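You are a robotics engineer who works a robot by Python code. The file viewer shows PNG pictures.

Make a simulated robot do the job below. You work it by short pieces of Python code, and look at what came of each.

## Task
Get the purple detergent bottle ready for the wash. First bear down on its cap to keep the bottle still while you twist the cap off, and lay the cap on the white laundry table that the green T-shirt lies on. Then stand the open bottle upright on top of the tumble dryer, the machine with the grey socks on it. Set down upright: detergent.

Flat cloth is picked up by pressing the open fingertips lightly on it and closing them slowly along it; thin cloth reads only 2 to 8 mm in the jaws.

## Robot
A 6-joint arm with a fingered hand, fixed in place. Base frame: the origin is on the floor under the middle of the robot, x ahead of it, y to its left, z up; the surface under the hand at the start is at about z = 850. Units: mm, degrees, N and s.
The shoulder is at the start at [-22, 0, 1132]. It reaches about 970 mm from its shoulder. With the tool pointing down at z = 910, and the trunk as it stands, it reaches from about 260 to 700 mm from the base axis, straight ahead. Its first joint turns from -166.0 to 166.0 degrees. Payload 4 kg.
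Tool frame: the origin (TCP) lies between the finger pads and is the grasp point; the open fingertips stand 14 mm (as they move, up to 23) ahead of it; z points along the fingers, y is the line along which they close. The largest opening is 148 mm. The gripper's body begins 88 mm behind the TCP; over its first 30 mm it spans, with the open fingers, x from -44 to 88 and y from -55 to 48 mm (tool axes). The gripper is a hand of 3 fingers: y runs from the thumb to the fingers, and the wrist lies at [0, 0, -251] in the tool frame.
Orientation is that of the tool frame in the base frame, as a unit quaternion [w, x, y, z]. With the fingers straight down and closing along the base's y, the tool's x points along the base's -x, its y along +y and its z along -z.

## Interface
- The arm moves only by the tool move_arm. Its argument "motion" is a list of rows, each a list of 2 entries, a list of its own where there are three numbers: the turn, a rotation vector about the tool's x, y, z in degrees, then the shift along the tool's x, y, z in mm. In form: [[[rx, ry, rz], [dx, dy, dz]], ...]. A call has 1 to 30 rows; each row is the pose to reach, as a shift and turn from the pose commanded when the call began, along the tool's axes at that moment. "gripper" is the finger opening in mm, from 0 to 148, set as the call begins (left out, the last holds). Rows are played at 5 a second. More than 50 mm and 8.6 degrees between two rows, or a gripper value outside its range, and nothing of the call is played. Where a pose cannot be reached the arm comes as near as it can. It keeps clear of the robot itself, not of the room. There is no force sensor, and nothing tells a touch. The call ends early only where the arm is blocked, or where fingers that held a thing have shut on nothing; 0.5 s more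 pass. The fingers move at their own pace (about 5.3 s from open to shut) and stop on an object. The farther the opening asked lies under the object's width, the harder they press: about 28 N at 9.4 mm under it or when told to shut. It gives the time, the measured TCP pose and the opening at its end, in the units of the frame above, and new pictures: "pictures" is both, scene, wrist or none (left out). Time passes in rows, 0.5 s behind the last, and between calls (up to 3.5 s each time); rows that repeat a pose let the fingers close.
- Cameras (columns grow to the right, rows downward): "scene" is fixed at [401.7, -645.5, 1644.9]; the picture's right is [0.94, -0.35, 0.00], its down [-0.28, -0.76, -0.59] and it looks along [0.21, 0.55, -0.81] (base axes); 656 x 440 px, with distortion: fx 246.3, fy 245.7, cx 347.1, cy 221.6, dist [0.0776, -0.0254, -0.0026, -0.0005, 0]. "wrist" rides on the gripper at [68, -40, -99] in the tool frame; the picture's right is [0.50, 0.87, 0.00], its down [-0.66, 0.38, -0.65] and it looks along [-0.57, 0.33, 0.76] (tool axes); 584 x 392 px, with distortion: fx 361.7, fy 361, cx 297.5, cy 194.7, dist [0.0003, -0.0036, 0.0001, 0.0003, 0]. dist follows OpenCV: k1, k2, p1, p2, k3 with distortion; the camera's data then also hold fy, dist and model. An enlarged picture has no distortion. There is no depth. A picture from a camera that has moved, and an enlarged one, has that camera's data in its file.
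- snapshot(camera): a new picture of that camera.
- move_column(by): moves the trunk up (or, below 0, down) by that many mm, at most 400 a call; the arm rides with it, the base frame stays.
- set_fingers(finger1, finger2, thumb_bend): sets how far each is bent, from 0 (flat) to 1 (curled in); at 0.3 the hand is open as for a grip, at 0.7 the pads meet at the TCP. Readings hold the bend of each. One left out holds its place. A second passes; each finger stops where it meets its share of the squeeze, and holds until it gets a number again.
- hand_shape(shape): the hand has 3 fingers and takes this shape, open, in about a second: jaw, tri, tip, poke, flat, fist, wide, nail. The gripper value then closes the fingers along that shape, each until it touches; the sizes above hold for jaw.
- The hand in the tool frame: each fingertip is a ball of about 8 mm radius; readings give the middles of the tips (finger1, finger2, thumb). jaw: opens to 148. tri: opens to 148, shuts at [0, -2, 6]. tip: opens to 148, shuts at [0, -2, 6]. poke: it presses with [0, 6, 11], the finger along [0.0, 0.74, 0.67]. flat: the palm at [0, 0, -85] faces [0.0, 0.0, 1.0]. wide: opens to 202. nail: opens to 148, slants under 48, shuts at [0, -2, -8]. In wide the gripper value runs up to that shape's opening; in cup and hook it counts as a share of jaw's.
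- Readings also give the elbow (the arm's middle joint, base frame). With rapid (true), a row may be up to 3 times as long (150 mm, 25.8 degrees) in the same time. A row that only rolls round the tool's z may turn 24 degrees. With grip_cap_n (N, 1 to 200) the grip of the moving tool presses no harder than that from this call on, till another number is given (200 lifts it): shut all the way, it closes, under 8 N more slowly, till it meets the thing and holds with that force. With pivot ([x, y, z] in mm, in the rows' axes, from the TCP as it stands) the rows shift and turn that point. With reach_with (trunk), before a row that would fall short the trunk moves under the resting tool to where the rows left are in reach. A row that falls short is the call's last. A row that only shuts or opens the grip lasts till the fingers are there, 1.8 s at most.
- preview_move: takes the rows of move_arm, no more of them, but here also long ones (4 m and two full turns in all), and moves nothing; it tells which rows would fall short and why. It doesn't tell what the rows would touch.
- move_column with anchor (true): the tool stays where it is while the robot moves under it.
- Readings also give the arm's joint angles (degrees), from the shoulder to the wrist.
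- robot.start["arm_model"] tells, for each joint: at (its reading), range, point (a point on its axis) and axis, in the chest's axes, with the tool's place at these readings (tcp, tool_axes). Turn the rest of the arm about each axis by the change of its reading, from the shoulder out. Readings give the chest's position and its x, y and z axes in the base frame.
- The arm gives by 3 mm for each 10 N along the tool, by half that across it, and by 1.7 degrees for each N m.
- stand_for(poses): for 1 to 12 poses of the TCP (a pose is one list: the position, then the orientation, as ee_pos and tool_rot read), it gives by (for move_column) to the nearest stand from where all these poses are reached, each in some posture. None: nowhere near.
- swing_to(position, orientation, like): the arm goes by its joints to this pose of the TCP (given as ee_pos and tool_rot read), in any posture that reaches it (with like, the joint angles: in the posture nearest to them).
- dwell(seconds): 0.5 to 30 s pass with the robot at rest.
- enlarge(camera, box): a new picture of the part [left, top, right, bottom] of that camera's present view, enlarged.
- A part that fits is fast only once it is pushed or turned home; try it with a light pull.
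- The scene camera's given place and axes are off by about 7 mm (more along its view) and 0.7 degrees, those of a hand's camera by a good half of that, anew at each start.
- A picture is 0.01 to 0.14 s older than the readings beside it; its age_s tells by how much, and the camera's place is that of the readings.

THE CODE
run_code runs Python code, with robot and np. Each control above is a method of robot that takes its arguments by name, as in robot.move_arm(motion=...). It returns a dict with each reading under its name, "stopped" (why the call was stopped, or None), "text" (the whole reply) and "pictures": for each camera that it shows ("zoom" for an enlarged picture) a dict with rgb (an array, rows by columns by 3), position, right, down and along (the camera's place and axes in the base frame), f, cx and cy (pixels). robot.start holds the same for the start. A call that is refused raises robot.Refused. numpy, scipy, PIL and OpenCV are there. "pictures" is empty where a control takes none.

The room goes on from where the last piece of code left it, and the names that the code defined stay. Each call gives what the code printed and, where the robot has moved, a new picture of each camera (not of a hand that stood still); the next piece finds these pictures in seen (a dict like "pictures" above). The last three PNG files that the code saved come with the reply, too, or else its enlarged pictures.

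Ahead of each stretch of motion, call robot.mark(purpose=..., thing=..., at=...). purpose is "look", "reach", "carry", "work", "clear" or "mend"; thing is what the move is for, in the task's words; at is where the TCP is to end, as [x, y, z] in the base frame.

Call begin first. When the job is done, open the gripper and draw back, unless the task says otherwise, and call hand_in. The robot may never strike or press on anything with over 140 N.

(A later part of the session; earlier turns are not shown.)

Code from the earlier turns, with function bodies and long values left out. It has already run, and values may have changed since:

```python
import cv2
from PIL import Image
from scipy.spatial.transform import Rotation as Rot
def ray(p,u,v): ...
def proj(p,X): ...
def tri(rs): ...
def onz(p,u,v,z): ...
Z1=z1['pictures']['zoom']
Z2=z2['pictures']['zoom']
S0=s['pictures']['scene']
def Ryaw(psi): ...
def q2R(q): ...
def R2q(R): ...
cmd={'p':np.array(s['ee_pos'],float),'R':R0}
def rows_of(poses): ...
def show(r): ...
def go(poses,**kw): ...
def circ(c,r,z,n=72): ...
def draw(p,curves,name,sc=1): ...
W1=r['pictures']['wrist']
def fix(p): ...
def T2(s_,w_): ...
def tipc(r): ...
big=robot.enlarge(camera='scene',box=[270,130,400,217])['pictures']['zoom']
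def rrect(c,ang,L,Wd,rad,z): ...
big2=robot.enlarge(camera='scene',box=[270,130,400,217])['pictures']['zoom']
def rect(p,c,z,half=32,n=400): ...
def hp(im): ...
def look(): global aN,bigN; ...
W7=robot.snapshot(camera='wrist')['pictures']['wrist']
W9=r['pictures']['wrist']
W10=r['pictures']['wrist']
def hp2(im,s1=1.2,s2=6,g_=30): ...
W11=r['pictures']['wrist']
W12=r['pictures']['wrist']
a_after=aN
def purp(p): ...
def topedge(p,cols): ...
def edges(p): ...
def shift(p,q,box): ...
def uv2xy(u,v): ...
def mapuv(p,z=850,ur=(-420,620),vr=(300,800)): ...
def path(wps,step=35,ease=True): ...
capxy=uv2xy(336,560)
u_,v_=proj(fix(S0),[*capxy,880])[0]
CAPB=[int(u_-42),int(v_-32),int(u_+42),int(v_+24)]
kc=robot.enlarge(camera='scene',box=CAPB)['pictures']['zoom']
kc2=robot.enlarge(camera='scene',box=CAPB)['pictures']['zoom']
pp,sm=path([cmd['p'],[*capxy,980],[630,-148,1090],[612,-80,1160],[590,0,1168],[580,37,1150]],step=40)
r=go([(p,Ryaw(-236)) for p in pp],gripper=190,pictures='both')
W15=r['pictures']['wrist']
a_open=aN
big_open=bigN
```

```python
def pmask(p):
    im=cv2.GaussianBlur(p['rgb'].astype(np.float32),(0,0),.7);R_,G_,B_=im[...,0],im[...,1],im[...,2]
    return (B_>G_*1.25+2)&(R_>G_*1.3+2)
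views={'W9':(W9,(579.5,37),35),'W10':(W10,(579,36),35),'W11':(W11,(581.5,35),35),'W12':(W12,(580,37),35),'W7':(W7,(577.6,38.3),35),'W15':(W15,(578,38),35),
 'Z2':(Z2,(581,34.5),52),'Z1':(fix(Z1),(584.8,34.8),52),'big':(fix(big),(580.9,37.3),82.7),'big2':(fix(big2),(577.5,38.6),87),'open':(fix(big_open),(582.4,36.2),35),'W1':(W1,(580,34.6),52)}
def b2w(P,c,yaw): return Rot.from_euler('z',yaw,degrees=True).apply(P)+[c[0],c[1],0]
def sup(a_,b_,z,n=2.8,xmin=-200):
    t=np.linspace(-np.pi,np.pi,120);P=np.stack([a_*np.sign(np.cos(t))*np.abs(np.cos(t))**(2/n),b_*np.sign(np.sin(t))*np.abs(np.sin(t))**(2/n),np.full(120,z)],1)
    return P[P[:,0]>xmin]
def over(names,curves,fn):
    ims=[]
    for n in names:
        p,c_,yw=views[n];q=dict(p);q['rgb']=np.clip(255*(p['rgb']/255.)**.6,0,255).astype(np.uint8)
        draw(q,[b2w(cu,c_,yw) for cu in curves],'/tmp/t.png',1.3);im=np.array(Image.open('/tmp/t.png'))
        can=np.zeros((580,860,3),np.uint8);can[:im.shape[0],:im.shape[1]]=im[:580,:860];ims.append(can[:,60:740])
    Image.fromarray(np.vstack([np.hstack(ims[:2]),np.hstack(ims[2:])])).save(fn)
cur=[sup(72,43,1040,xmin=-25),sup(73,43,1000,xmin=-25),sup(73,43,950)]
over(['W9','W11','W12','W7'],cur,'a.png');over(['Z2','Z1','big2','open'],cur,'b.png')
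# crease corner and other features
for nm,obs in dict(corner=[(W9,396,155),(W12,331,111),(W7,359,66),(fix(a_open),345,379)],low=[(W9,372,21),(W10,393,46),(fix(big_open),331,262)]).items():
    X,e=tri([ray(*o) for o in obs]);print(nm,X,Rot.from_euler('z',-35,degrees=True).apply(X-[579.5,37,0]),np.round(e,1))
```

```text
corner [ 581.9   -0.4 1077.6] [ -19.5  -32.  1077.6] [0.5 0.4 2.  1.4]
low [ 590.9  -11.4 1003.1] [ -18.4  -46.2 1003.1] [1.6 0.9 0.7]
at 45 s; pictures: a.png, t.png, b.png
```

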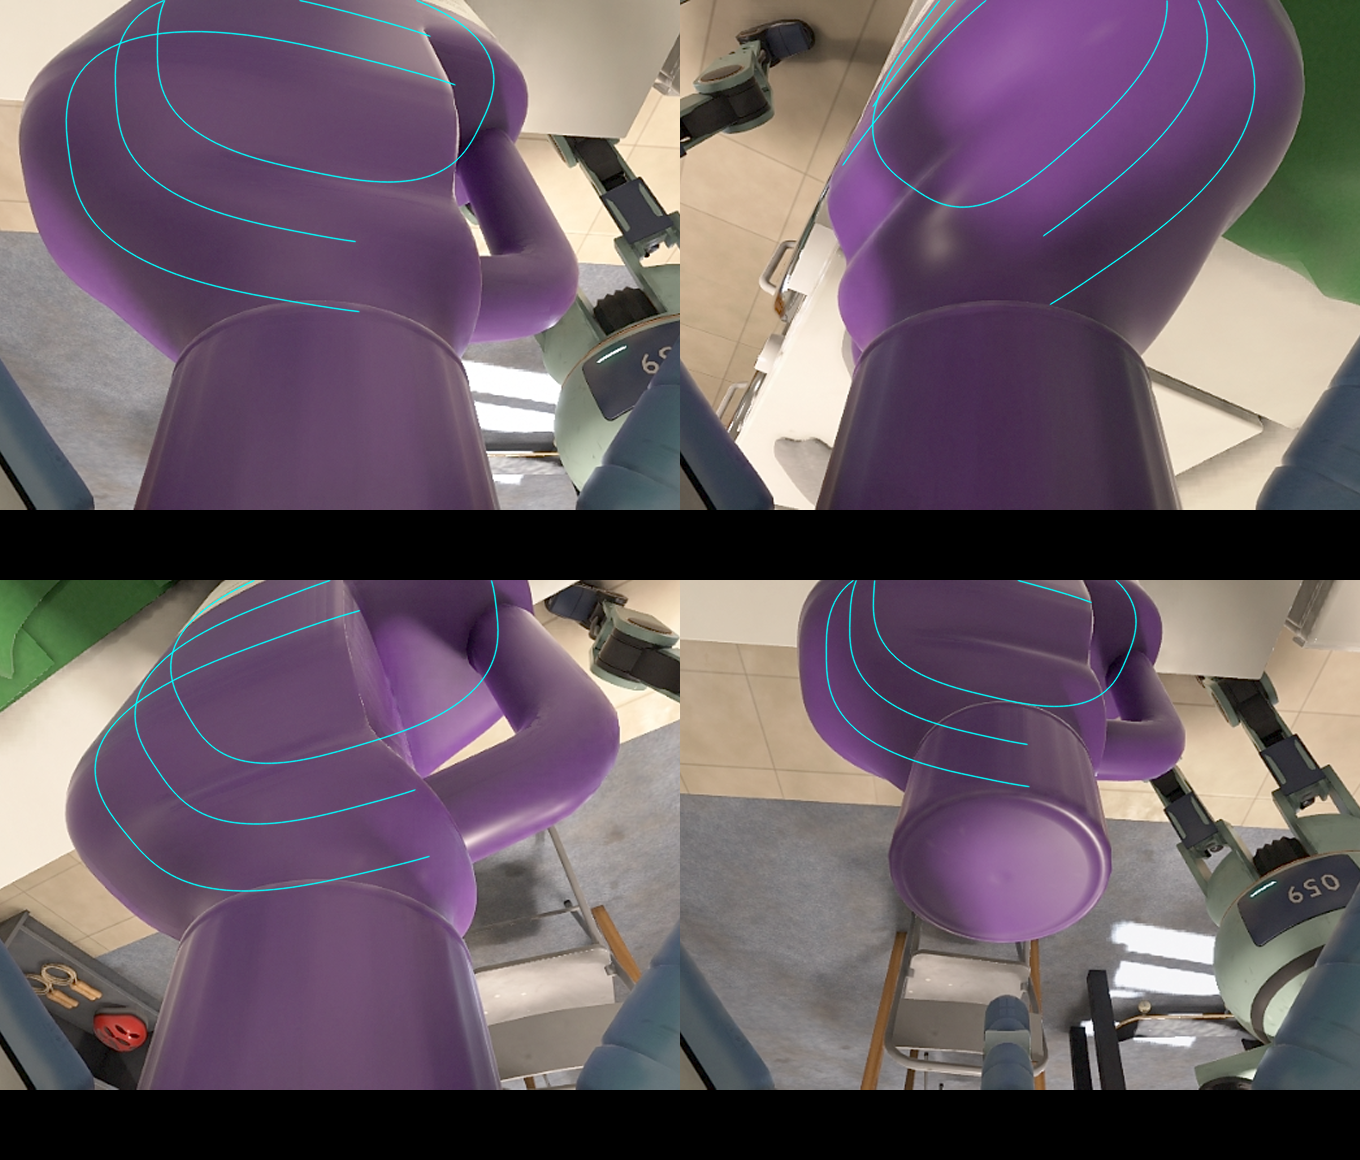

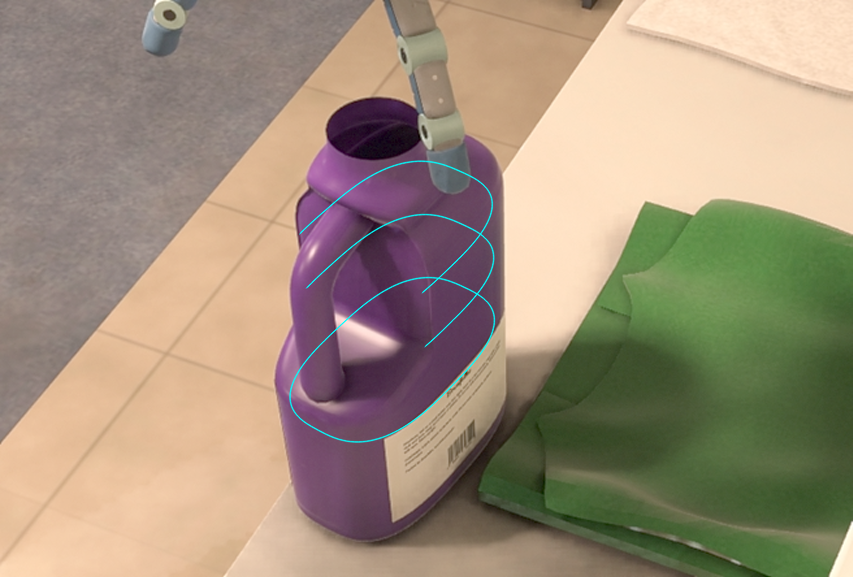

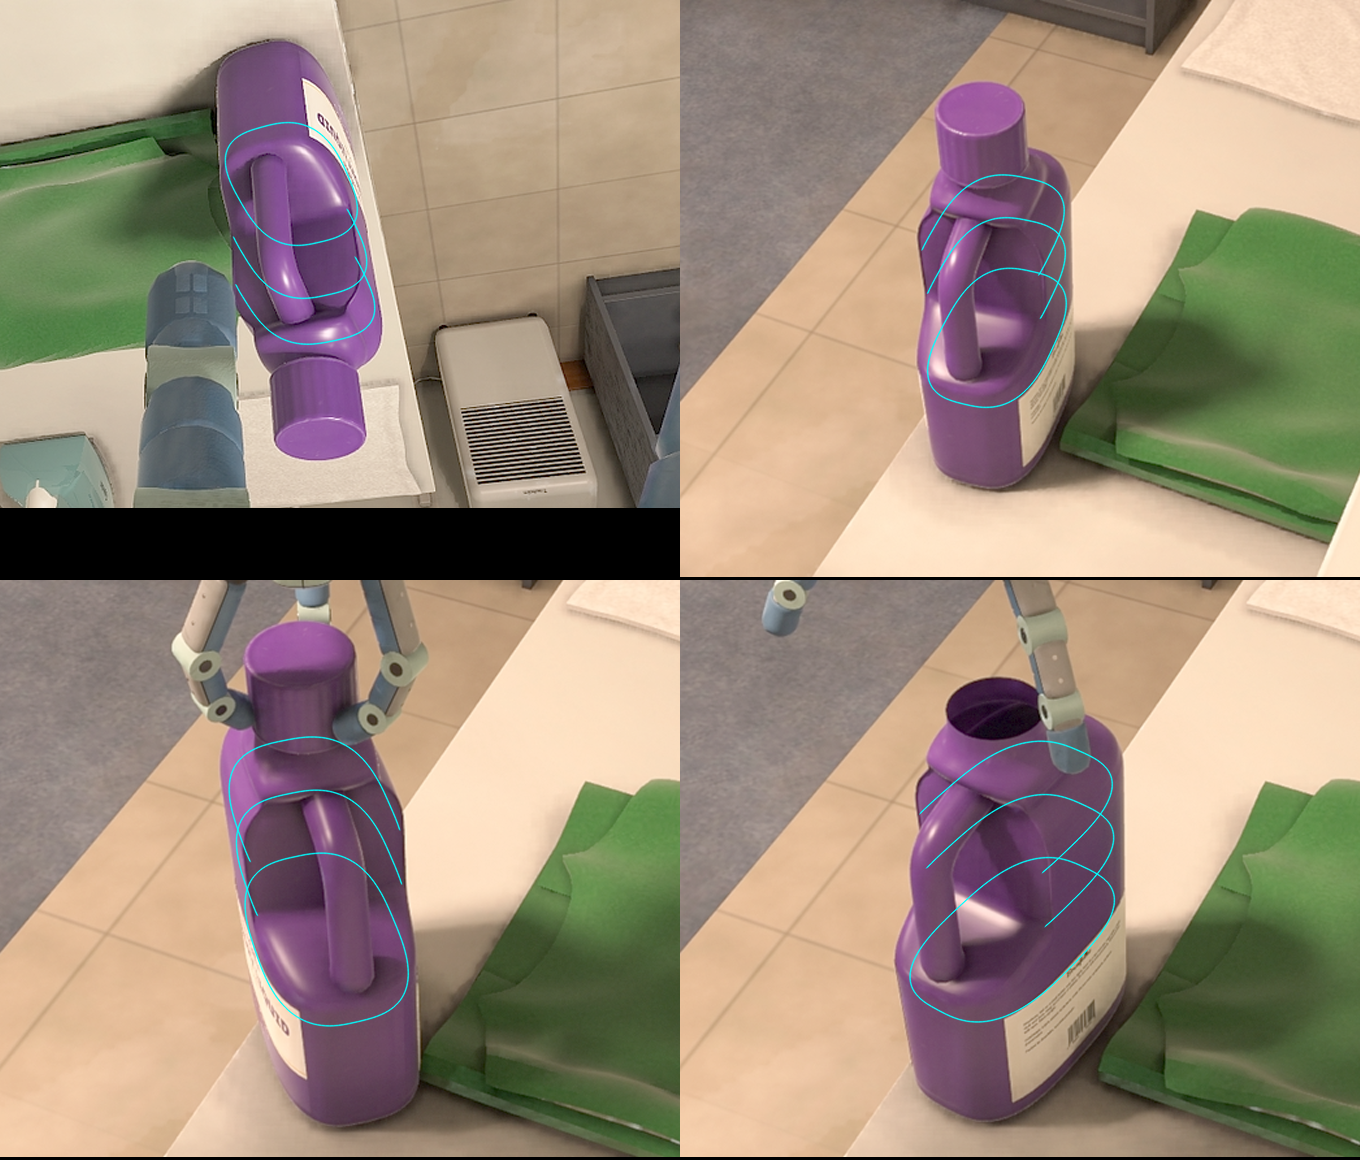

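```python
masks={}
for n,(p,c_,yw) in views.items():
    m=pmask(p).astype(np.uint8)
    m=cv2.morphologyEx(m,cv2.MORPH_CLOSE,np.ones((5,5),np.uint8))
    if n=='open': m[60:152,250:364]=1;cv2.fillPoly(m,[np.array([[292,335],[386,240],[388,310],[302,404]])],1)
    if n in('big2','big'): m[0:130,222:345]=1;cv2.fillPoly(m,[np.array([[232,250],[285,328],[285,385],[244,325]])],1)
    if n=='Z1': cv2.fillPoly(m,[np.array([[304,305],[347,235],[349,290],[308,360]])],1)
    if n=='Z2': m[200:,150:234]=1;cv2.fillPoly(m,[np.array([[276,58],[298,75],[326,150],[282,108]])],1)
    if n=='W15': cv2.circle(m,(298,122),60,1,-1)
    if n=='W1': cv2.circle(m,(318,124),58,1,-1)
    from scipy.ndimage import binary_fill_holes
    masks[n]=binary_fill_holes(m)
xs=np.arange(-100,101,1.);ys=np.arange(-70,71,1.);zs=np.array([1095,1085,1075,1065,1055,1045,1035,1025])
tiles=[]
for z in zs:
    X,Y=np.meshgrid(xs,ys);cnt=np.zeros(X.size)
    for n,(p,c_,yw) in views.items():
        for sg in (1,-1):
            uv=np.round(proj(p,b2w(np.stack([X.ravel(),sg*Y.ravel(),np.full(X.size,z)],1),c_,yw))).astype(int)
            h,w_=masks[n].shape;ok=(uv[:,0]>=0)&(uv[:,0]<w_)&(uv[:,1]>=3)&(uv[:,1]<h)
            out=np.zeros(X.size,bool);out[ok]=~masks[n][uv[ok,1],uv[ok,0]];cnt+=out
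    cnt=cnt.reshape(X.shape);ins=cnt<=2
    print(z,'xmax',X[ins].max(),'xmin',X[ins].min(),'halfw at x=-20,0,20,40,60,70',[Y[ins&(X==x)].max() if (ins&(X==x)).any() else None for x in(-20,0,20,40,60,70)])
    t=cv2.resize(np.clip(255-cnt*35,0,255).astype(np.uint8),None,fx=2,fy=2,interpolation=cv2.INTER_NEAREST);cv2.putText(t,str(z),(5,15),0,.5,255);tiles.append(t)
Image.fromarray(np.vstack([np.hstack(tiles[:4]),np.hstack(tiles[4:])])).save('a.png')
```

```text
1095 xmax 38.0 xmin -34.0 halfw at x=-20,0,20,40,60,70 [np.float64(28.0), np.float64(35.0), np.float64(25.0), None, None, None]
1085 xmax 53.0 xmin -40.0 halfw at x=-20,0,20,40,60,70 [np.float64(31.0), np.float64(38.0), np.float64(32.0), np.float64(19.0), None, None]
1075 xmax 63.0 xmin -58.0 halfw at x=-20,0,20,40,60,70 [np.float64(32.0), np.float64(37.0), np.float64(36.0), np.float64(31.0), np.float64(9.0), None]
1065 xmax 70.0 xmin -70.0 halfw at x=-20,0,20,40,60,70 [np.float64(39.0), np.float64(37.0), np.float64(40.0), np.float64(37.0), np.float64(26.0), np.float64(2.0)]
1055 xmax 76.0 xmin -75.0 halfw at x=-20,0,20,40,60,70 [np.float64(43.0), np.float64(44.0), np.float64(44.0), np.float64(40.0), np.float64(33.0), np.float64(23.0)]
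1045 xmax 80.0 xmin -78.0 halfw at x=-20,0,20,40,60,70 [np.float64(41.0), np.float64(44.0), np.float64(43.0), np.float64(41.0), np.float64(34.0), np.float64(28.0)]
1035 xmax 83.0 xmin -79.0 halfw at x=-20,0,20,40,60,70 [np.float64(40.0), np.float64(41.0), np.float64(44.0), np.float64(42.0), np.float64(33.0), np.float64(27.0)]
1025 xmax 87.0 xmin -72.0 halfw at x=-20,0,20,40,60,70 [np.float64(39.0), np.float64(40.0), np.float64(44.0), np.float64(42.0), np.float64(32.0), np.float64(26.0)]
at 45 s; pictures: a.png
```

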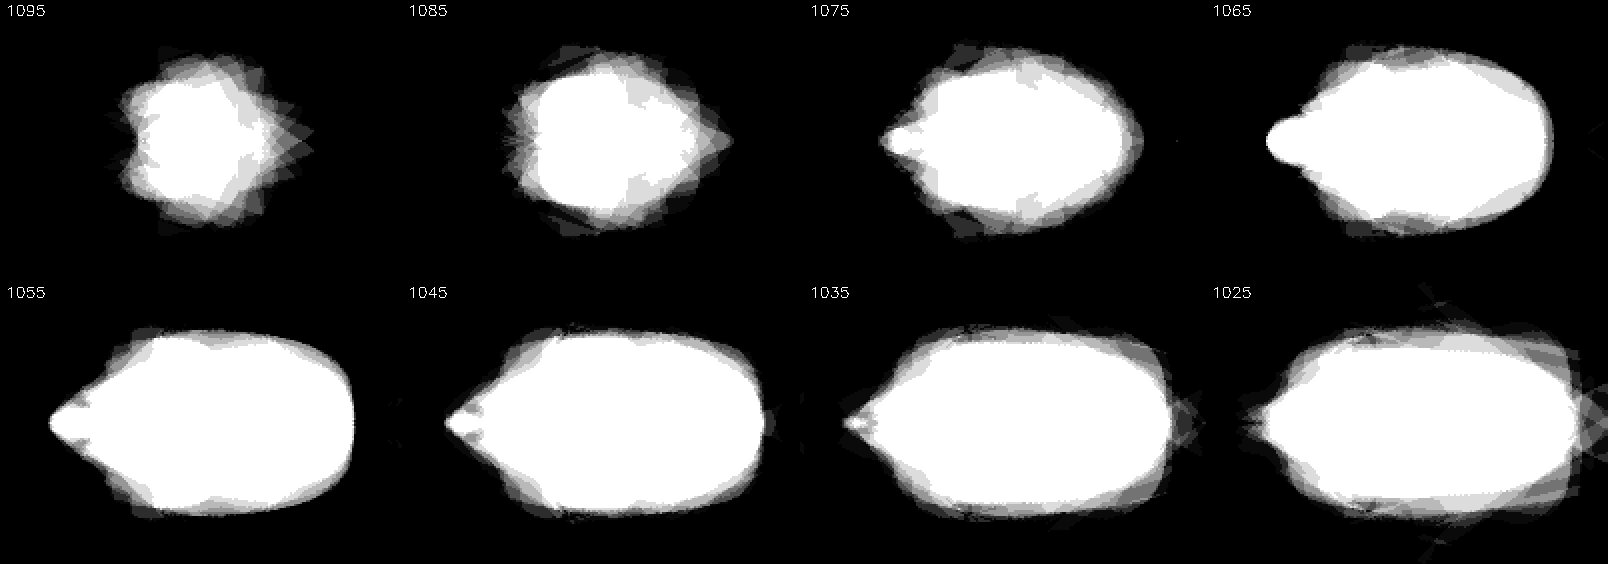

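```python
X,e=tri([ray(fix(big_open),249,298),ray(W9,421,114),ray(W12,430,42)]);print('handle foot',X,e,np.degrees(np.arctan2(37-X[1],580.5-X[0])))
byaw=36.;bc=np.array([579.8,36.8]);gxy=bc+23*np.array([np.cos(np.radians(byaw)),np.sin(np.radians(byaw))]);print(gxy)
psi_g=byaw-270
robot.mark(purpose='reach',thing='purple detergent bottle',at=[*map(float,gxy),1028])
pp,sm=path([cmd['p'],[*(gxy*.8+bc*.2),1112],[*gxy,1075],[*gxy,1028]],step=25)
r=go([(p,Ryaw(-236+(psi_g+236)*t)) for p,t in zip(pp,sm)],gripper=150,pictures='both');W16=r['pictures']['wrist']
look()
```

```text
handle foot [528.2  -3.9 982.6] [np.float64(1.87946449921313), np.float64(0.6650903433649387), np.float64(1.3606845957445521)] 38.026347167366936
[598.4  50.3]
t 46.9 stopped None pos [598.9, 49.1, 1051.4] cmd [ 598.4   50.3 1028. ] roterr [-0.26, 0.0, -0.0]
   gap 148.9 bend [0.29, 0.28, 0.3] tips [[72.7, 41.9, 5.1], [-72.1, 41.9, 4.3], [-0.4, -83.0, 4.9]] J [-4.9, 36.8, 0.0, 64.8, -0.9, 71.4, 149.2] elbow [263.5, 19.5, 1374.5]
at 47 s; pictures: scene, wrist, 100_zoom.png, 101_zoom.png
```

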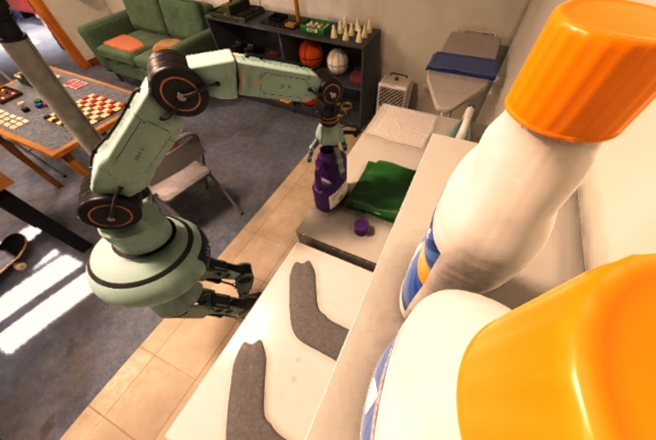

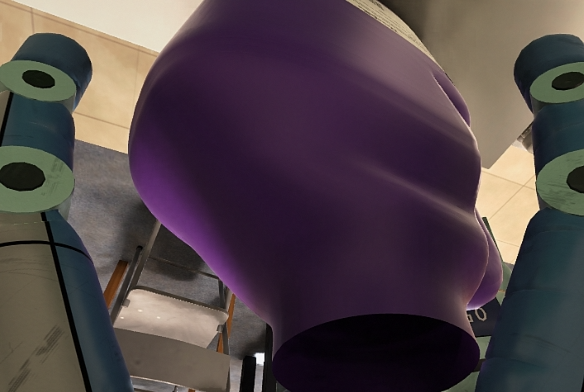

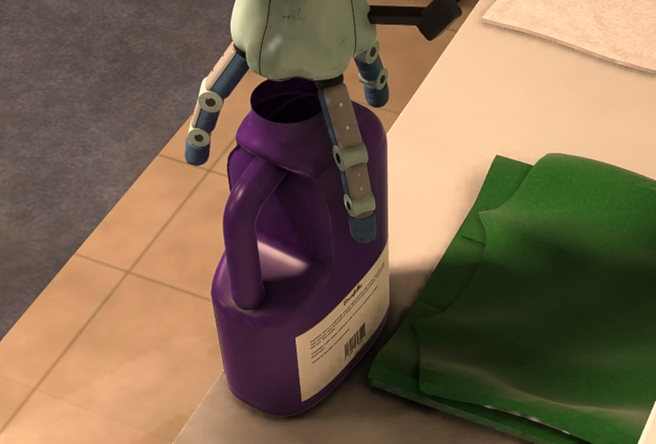

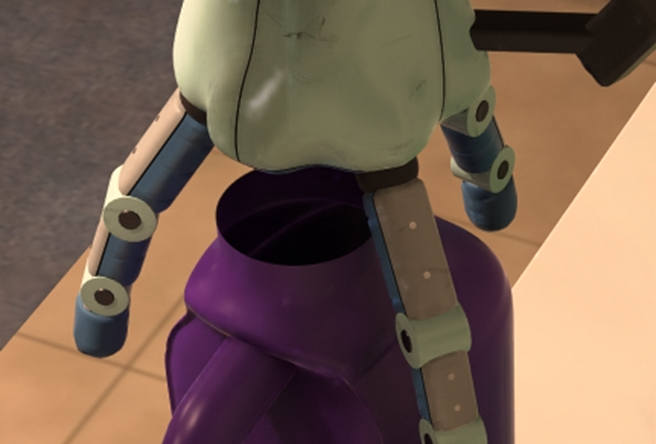

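```python
robot.mark(purpose='reach',thing='purple detergent bottle',at=[*map(float,gxy),1054])
gxy=bc+21*np.array([np.cos(np.radians(37)),np.sin(np.radians(37))]);psi_g=-233.5
r=go([([*cmd['p'][:2],1044],Ryaw(-234)),([*cmd['p'][:2],1054],Ryaw(-234))]+[([*gxy,1055],Ryaw(psi_g))]*8,gripper=0,pictures='both');W17=r['pictures']['wrist']
def tipsb(r): return Rot.from_euler('z',-36.5,degrees=True).apply(np.array(r['ee_pos'])+q2R(r['tool_rot']).apply(r['fingertips'])-[*bc,0])
print(tipsb(r))
look();print('bottle',shift(a_open,aN,(200,230,330,330)))
```

```text
t 49.0 stopped None pos [598.4, 49.1, 1054.8] cmd [ 596.6   49.4 1055. ] roterr [-0.31, 0.41, -0.14]
   gap 113.5 bend [0.46, 0.47, 0.5] tips [[44.9, 23.8, 12.3], [-43.7, 22.4, 11.3], [-0.1, -52.9, 7.5]] J [-4.9, 36.0, 0.0, 65.2, -1.0, 71.9, 148.7] elbow [262.2, 21.5, 1379.6]
[[  -1.8  -46.  1042.7]
 [  -0.1   42.6 1043.7]
 [  75.1   -1.2 1046.8]]
bottle [-20.040000915527344, 20.700000762939453]
at 49 s; pictures: scene, wrist, 104_zoom.png, 105_zoom.png
```

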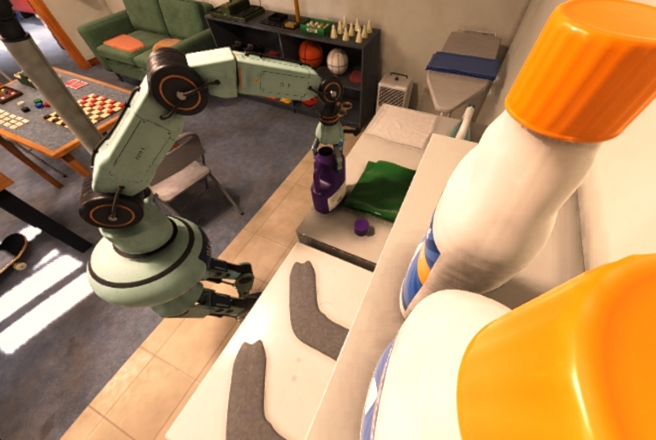

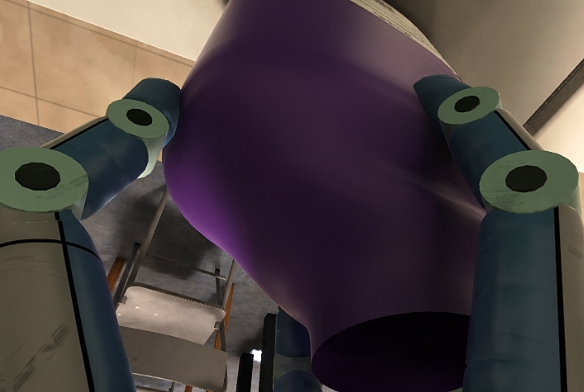

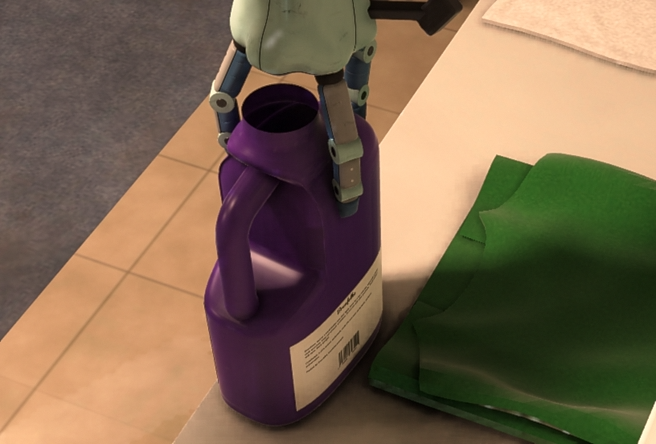

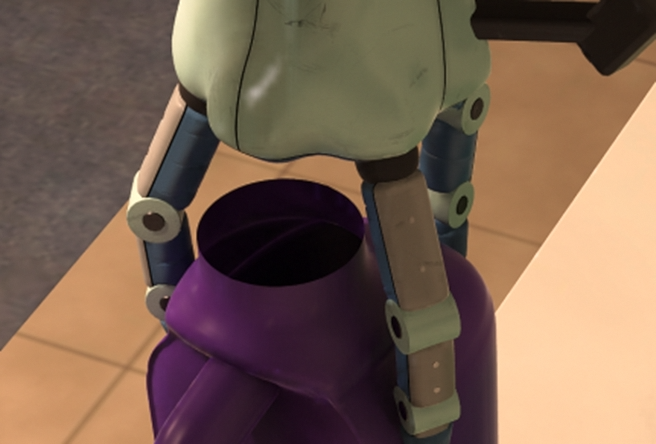

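```python
big_g=bigN
robot.mark(purpose='carry',thing='purple detergent bottle',at=[500,-350,1054])
r=go([([*gxy,z],Ryaw(psi_g)) for z in (1057,1061,1067,1072,1075)],pictures='both');W18=r['pictures']['wrist']
print(tipsb(r));look()
print('label',shift(big_g,bigN,(300,290,375,390)),'mouth',shift(big_g,bigN,(232,95,318,160)),'hand',shift(big_g,bigN,(235,0,360,70)))
print(proj(fix(bigN),[[585,-5,910],[585,-5,927],[570,30,1107],[570,30,1124]]))
```

```text
t 50.5 stopped None pos [598.6, 49.3, 1069.5] cmd [ 596.6   49.4 1075. ] roterr [0.05, 0.1, 0.01]
   gap 67.5 bend [0.49, 0.5, 0.53] tips [[41.7, 20.0, 7.0], [-41.8, 18.8, 7.0], [0.0, -37.1, 4.8]] J [-4.8, 35.0, 0.0, 64.6, -0.6, 73.2, 148.4] elbow [257.1, 20.6, 1384.7]
[[   2.5  -42.8 1062.4]
 [   3.7   40.7 1062.6]
 [  59.6   -1.1 1064.7]]
label [-3.509999990463257, 1.4600000381469727] mouth [-17.270000457763672, 11.619999885559082] hand [-3.4800000190734863, -17.799999237060547]
[[325.  344. ]
 [324.1 329.2]
 [274.7 117.3]
 [272.8  96.3]]
at 50 s; pictures: scene, wrist, 108_zoom.png, 109_zoom.png
```

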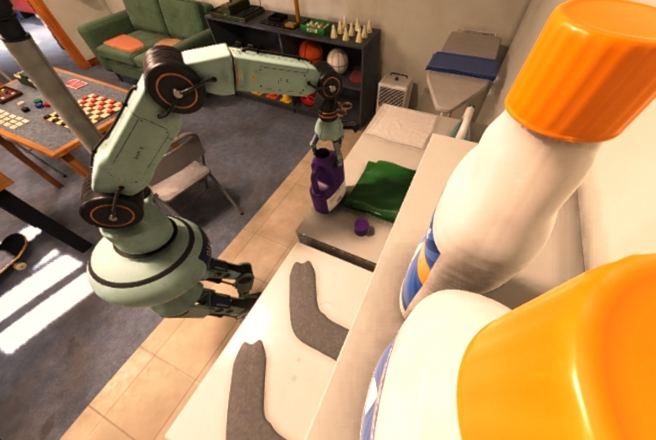

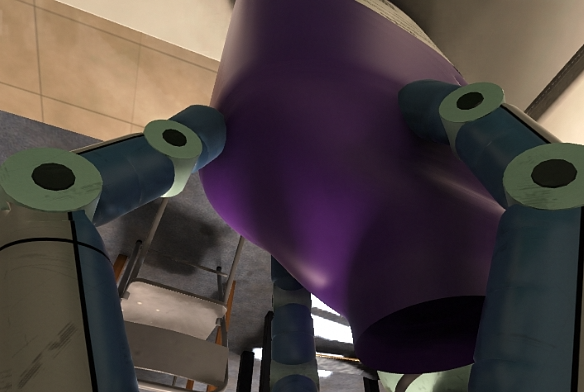

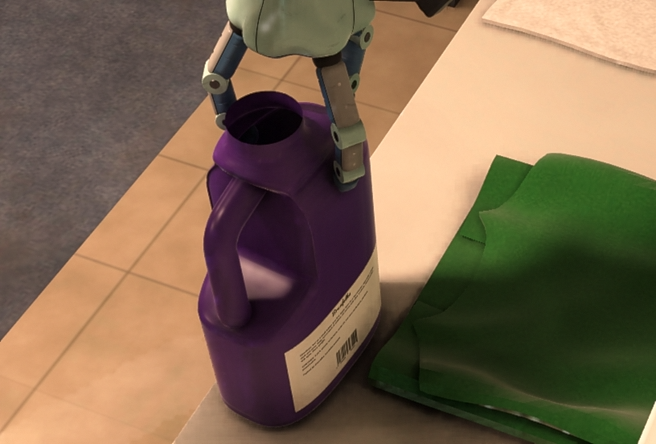

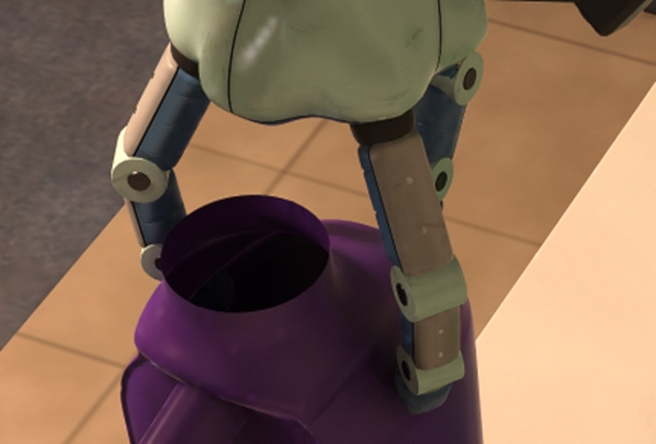

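```python
xb=np.array([np.cos(np.radians(36.5)),np.sin(np.radians(36.5)),0]);yb=np.array([-xb[1],xb[0],0])
piv=np.array([*bc,853])-91*xb
pm=np.array([597.2,49.3,1069.5]);off=cmd['p']-pm
P=[]
for t in (.2,.55,.85,1):
    Q=Rot.from_rotvec(yb*4.6*t,degrees=True)
    P.append((piv+Q.apply(pm-piv)+off*(1-t),Q*Ryaw(psi_g)))
robot.mark(purpose='mend',thing='purple detergent bottle',at=[float(x) for x in P[-1][0]])
r=go(P);print(tipsb(r));look()
print('label',shift(big_g,bigN,(300,290,375,390)),'mouth',shift(big_g,bigN,(232,95,318,160)))
```

```text
t 51.8 stopped None pos [611.4, 59.8, 1061.5] cmd [ 610.9   59.4 1059.8] roterr [0.03, -0.41, -0.03]
   gap 68.3 bend [0.49, 0.49, 0.54] tips [[42.5, 21.7, 6.7], [-42.5, 21.1, 7.3], [-0.4, -35.1, 5.2]] J [-6.5, 41.4, 0.0, 54.3, -3.1, 80.7, 150.5] elbow [279.8, 29.6, 1352.7]
[[  16.9  -42.8 1056.6]
 [  17.5   42.2 1055.6]
 [  73.7    0.  1053.7]]
label [0.029999999329447746, -0.09000000357627869] mouth [-1.4600000381469727, -1.7100000381469727]
at 52 s; pictures: scene, wrist, 112_zoom.png, 113_zoom.png
```

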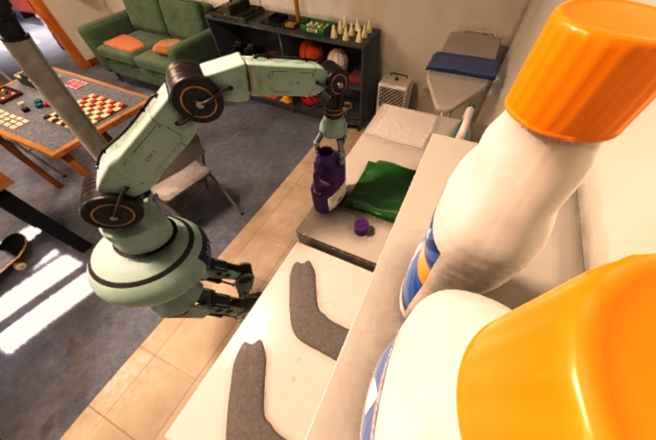

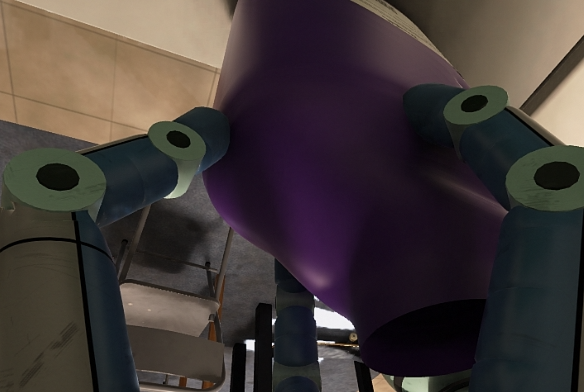

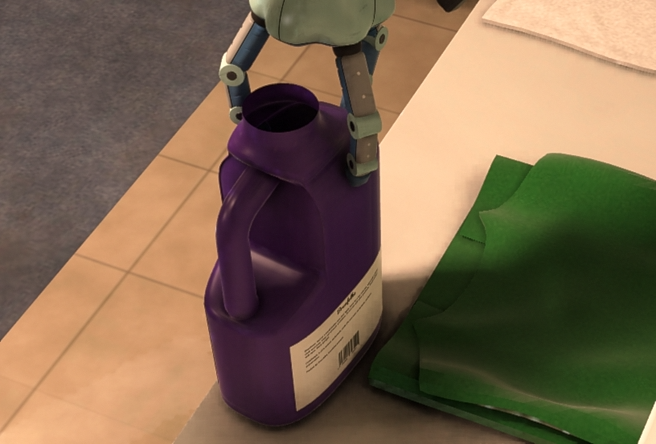

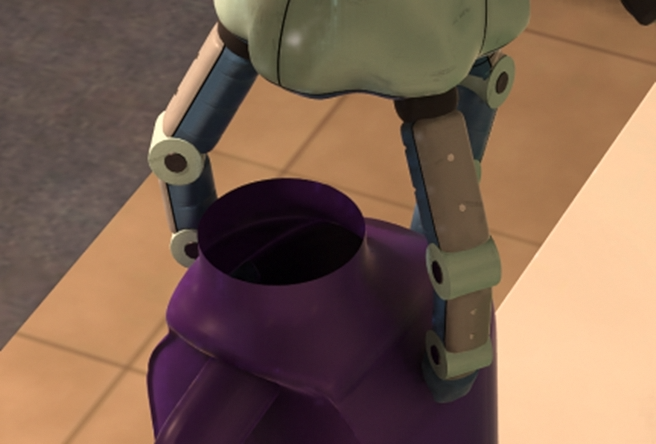

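```python
a_flat=aN;big_flat=bigN
dxy=(onz(fix(aN),281,232,1108)-onz(fix(a_open),300,212,1108))[:2];nc=bc+dxy;print(dxy,nc)
r=go([(cmd['p'],cmd['R'])],gripper=112);print(tipsb(r))
robot.mark(purpose='reach',thing='purple detergent bottle',at=[*map(float,nc),1119])
p0=cmd['p'].copy()
pp,sm=path([p0,[p0[0],p0[1],1095],[*(p0[:2]*.75+nc*.25),1124],[*nc,1121]],step=24)
r=go([(p,Rot.from_rotvec(yb*4.6*(1-t),degrees=True)*Ryaw(psi_g)) for p,t in zip(pp,sm)],pictures='both');W19=r['pictures']['wrist']
look();print('label',shift(big_flat,bigN,(300,290,375,390)))
```

```text
[-8.6 -7.4] [571.2  29.4]
t 53.3 stopped None pos [610.6, 58.7, 1060.3] cmd [ 610.9   59.4 1059.8] roterr [-0.07, -0.1, -0.04]
   gap 112.8 bend [0.39, 0.39, 0.4] tips [[56.4, 32.0, 5.9], [-56.7, 32.0, 5.8], [-1.0, -64.0, 5.7]] J [-6.5, 41.7, 0.0, 54.1, -3.3, 80.9, 150.7] elbow [283.4, 31.4, 1348.8]
[[   5.4  -57.1 1057.1]
 [   5.5   56.  1056.9]
 [ 101.1    0.2 1049.5]]
t 55.1 stopped None pos [572.2, 29.5, 1121.2] cmd [ 571.2   29.4 1121. ] roterr [-0.26, 0.0, -0.14]
   gap 112.9 bend [0.39, 0.39, 0.39] tips [[56.4, 32.0, 5.9], [-56.7, 32.0, 5.8], [-1.0, -64.0, 5.7]] J [-3.0, 28.6, 0.0, 67.4, -0.5, 76.8, 146.7] elbow [227.6, 10.0, 1412.8]
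label [-0.009999999776482582, 0.05999999865889549]
at 55 s; pictures: scene, wrist, 117_zoom.png, 118_zoom.png
```

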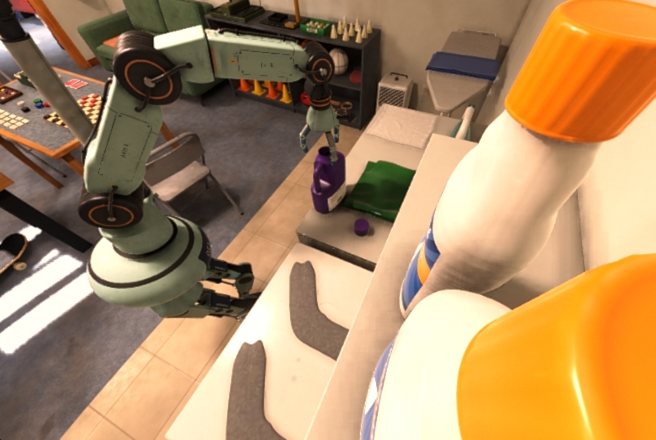

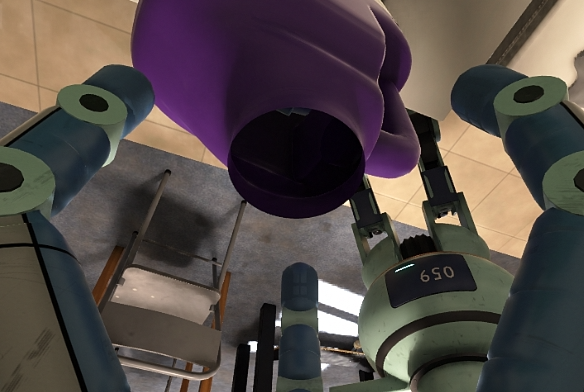

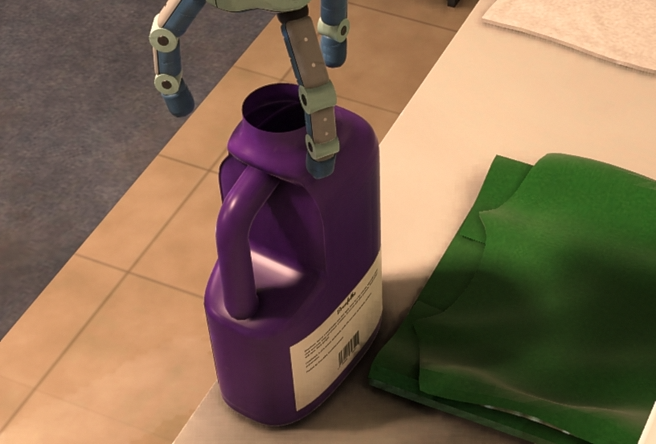

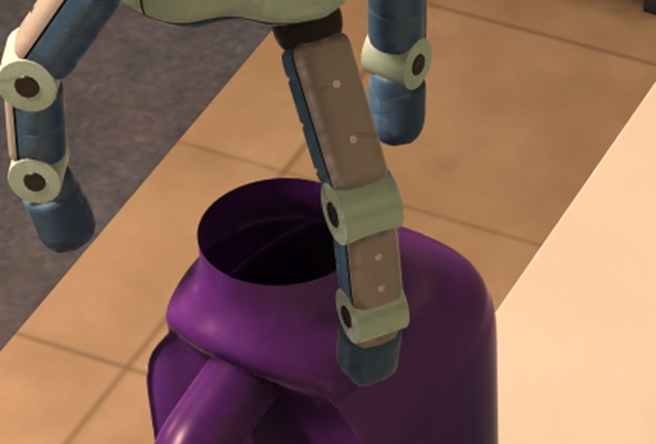

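```python
print(proj(W19,[*r['ee_pos'][:2],1107]),onz(W19,296,160,1107))
G=np.array([570.8,29.8,1116.5])
r=go([(G,Ryaw(psi_g))]*14,gripper=0,pictures='both');print(tipc(r));W20=r['pictures']['wrist']
look();print('label',shift(big_flat,bigN,(300,290,375,390)))
```

```text
[[296.3 157.5]] [ 571.2   30.  1107. ]
t 58.4 stopped None pos [570.8, 31.0, 1115.0] cmd [ 570.8   29.8 1116.5] roterr [-0.1, 0.05, 0.01]
   gap 47.7 bend [0.58, 0.6, 0.56] tips [[24.8, 15.3, 5.1], [-22.8, 14.8, 5.2], [0.7, -33.0, 5.2]] J [-3.1, 28.6, 0.0, 68.5, -0.6, 75.8, 146.7] elbow [228.1, 11.4, 1415.1]
(array([ 1.2, -3.1, 29.9]), array([ 574. ,   31.9, 1109.8]))
label [0.15000000596046448, -0.029999999329447746]
at 58 s; pictures: scene, wrist, 121_zoom.png, 122_zoom.png
```

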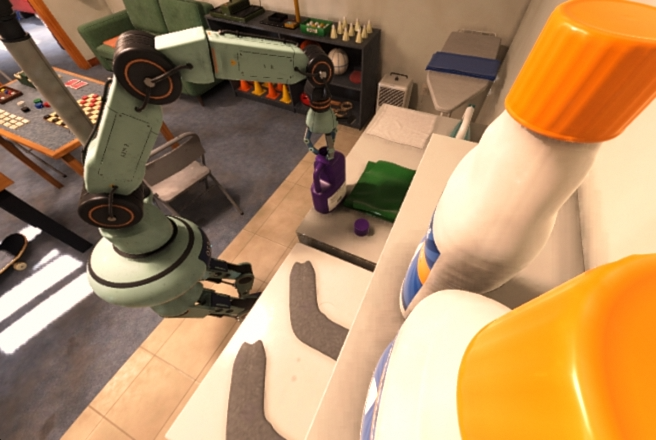

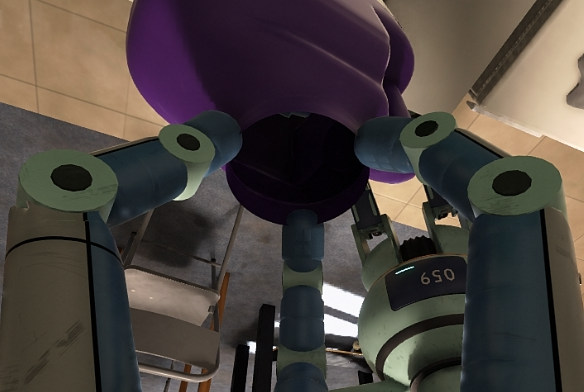

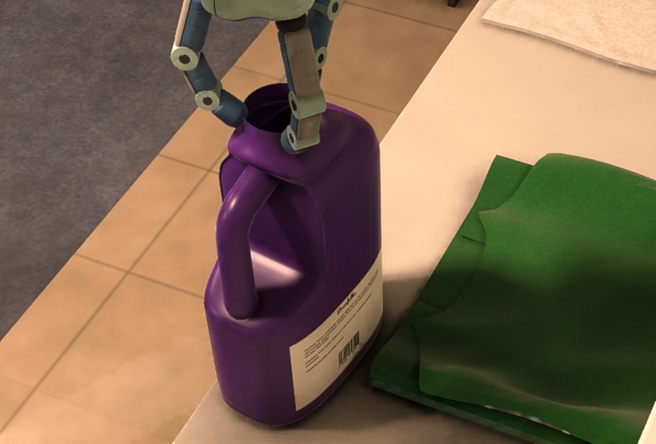

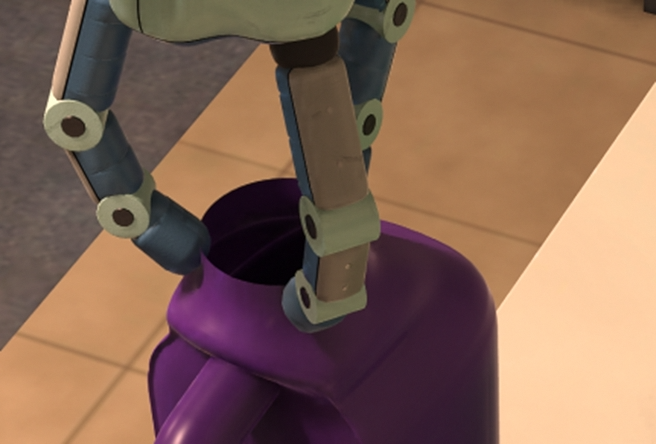

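```python
dest=uv2xy(105,605);print(dest)
robot.mark(purpose='carry',thing='purple detergent bottle',at=[*map(float,dest),1113])
big_g=bigN
r=go([(G+[0,0,d],Ryaw(psi_g)) for d in (3,9,17,24,28)],pictures='both');print(tipc(r));W21=r['pictures']['wrist']
look()
def tm(p,q,box,m=45):
    l,t,r_,b_=box;T=p['rgb'][t:b_,l:r_];L=max(l-m,0);Tt=max(t-m,0)
    res=cv2.matchTemplate(np.ascontiguousarray(q['rgb'][Tt:b_+m,L:r_+m]),np.ascontiguousarray(T),cv2.TM_CCOEFF_NORMED);_,v,_,loc=cv2.minMaxLoc(res)
    return loc[0]+L-l,loc[1]+Tt-t,round(v,2)
print('label',tm(big_g,bigN,(300,290,375,390)),'handle',tm(big_g,bigN,(222,170,290,260)))
print(np.diff(proj(fix(bigN),[[585,-5,910],[585,-5,935],[530,0,1040],[530,0,1065]]),axis=0)[::2])
```

```text
[ 502.  -353.6]
t 60.0 stopped None pos [573.4, 29.0, 1143.5] cmd [ 570.8   29.8 1144.5] roterr [-0.26, 0.26, -0.14]
   gap 47.6 bend [0.59, 0.6, 0.56] tips [[24.8, 15.3, 5.1], [-24.3, 13.9, 4.7], [0.7, -33.0, 5.2]] J [-3.1, 28.3, 0.0, 64.1, -0.6, 80.5, 146.8] elbow [224.4, 10.2, 1414.5]
(array([ 0.7, -2.9, 30.1]), array([ 576.1,   30.1, 1138.5]))
label (5, -30, 0.92) handle (-2, -31, 0.95)
[[ -1.4 -21.8]
 [ -3.6 -27.2]]
at 60 s; pictures: scene, wrist, 125_zoom.png, 126_zoom.png
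```

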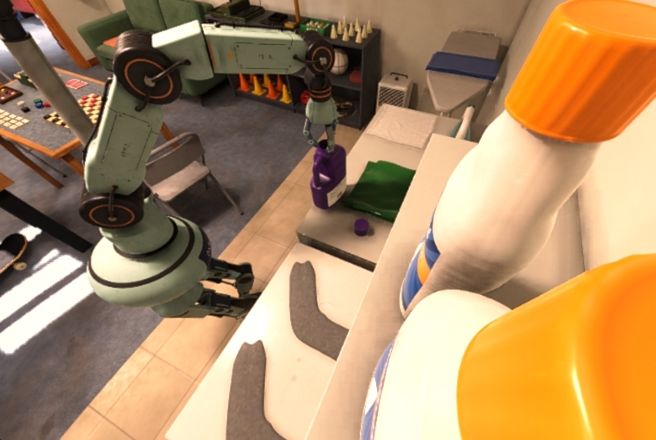

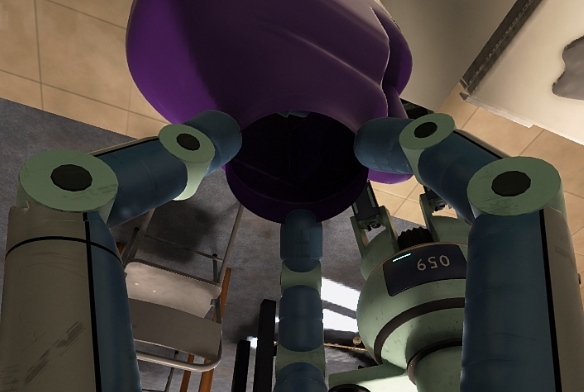

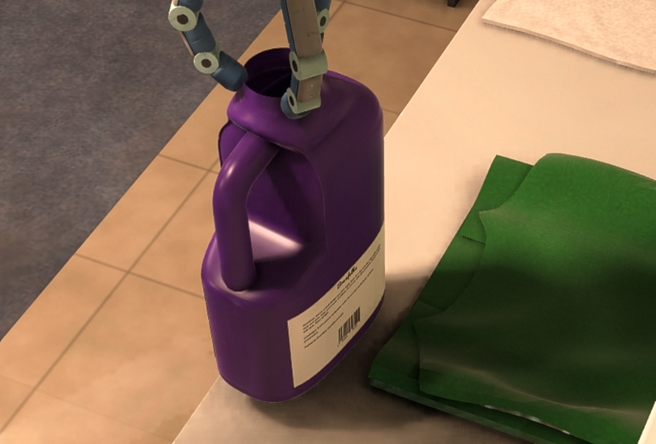

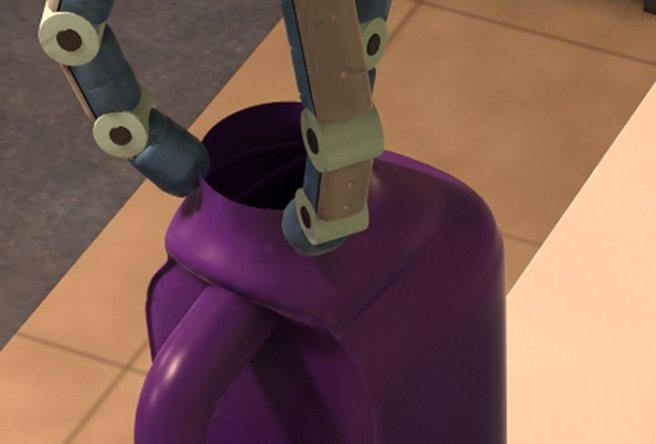

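```python
dest=uv2xy(108,615)
robot.mark(purpose='carry',thing='purple detergent bottle',at=[*map(float,dest),1113])
pp,sm=path([cmd['p'],[*uv2xy(385,392),1168],[*uv2xy(265,455),1178],[*uv2xy(135,585),1168],[*dest,1145],[*dest,1126]],step=32)
P=[(p,Ryaw(psi_g+90*min(1,t/.93))) for p,t in zip(pp,sm)]
pv=robot.preview_move(motion=rows_of(P))['text'];print(len(P),pv)
if pv.startswith('every row'):
    r=go(P,pictures='both');print(tipc(r));W22=r['pictures']['wrist']
    u_,v_=proj(fix(S0),[*dest,980])[0];DB=[int(u_-90),int(v_-60),int(u_+90),int(v_+60)]
    d0=robot.enlarge(camera='scene',box=DB)['pictures']['zoom']
```

```text
21 every row is in reach
fingertips at the last pose, as now bent (base frame): [[541.0, -357.0, 1120.0], [500.0, -384.0, 1120.0], [492.0, -332.0, 1120.0]]
t 65.4 stopped None pos [512.4, -358.6, 1126.9] cmd [ 511.2 -358.5 1126. ] roterr [-0.07, 0.22, 0.08]
   gap 47.3 bend [0.59, 0.6, 0.56] tips [[24.8, 15.3, 5.1], [-24.3, 13.9, 4.7], [0.7, -33.0, 5.2]] J [35.6, 40.1, 0.0, 48.1, 4.1, 86.0, 17.8] elbow [231.0, -157.6, 1365.4]
(array([ 0.7, -2.9, 30.1]), array([ 511.3, -355.9, 1121.9]))
at 65 s; pictures: scene, wrist, 130_zoom.png
```

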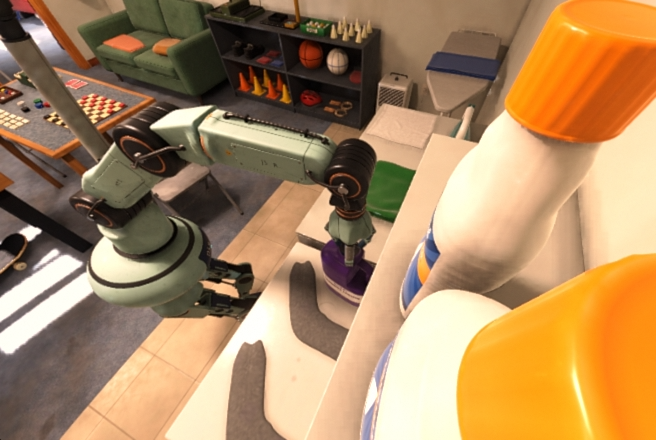

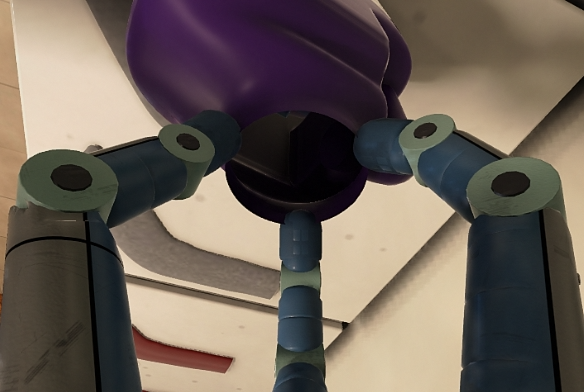

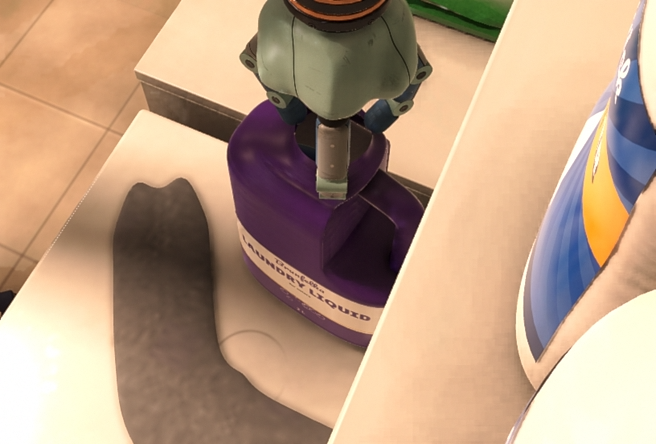

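```python
r=go([([*dest,z],Ryaw(psi_g+90)) for z in (1121,1116,1112,1109.5)],pictures='both');print(tipc(r))
d1=robot.enlarge(camera='scene',box=DB)['pictures']['zoom']
print(shift(d0,d1,(250,240,372,330)),np.diff(proj(fix(d0),[[480,-390,930],[480,-390,913.5]]),axis=0))
draw(fix(d1),[rrect(dest+[2,0],127,164,92,35,850),circ(dest+[2,0],26,1107)],'a.png',1.5)
```

```text
t 66.6 stopped None pos [511.4, -358.3, 1107.1] cmd [ 511.2 -358.5 1109.5] roterr [-0.07, 0.22, 0.08]
   gap 47.3 bend [0.59, 0.6, 0.56] tips [[24.8, 15.3, 5.1], [-24.3, 13.9, 4.7], [0.7, -33.0, 5.2]] J [35.5, 39.8, 0.0, 51.7, 4.1, 82.7, 17.6] elbow [227.5, -155.4, 1366.2]
(array([ 0.7, -2.9, 30.1]), array([ 510.3, -355.6, 1102.1]))
[0.3700000047683716, 8.180000305175781] [[0.4 7.3]]
at 67 s; pictures: scene, wrist, a.png
```

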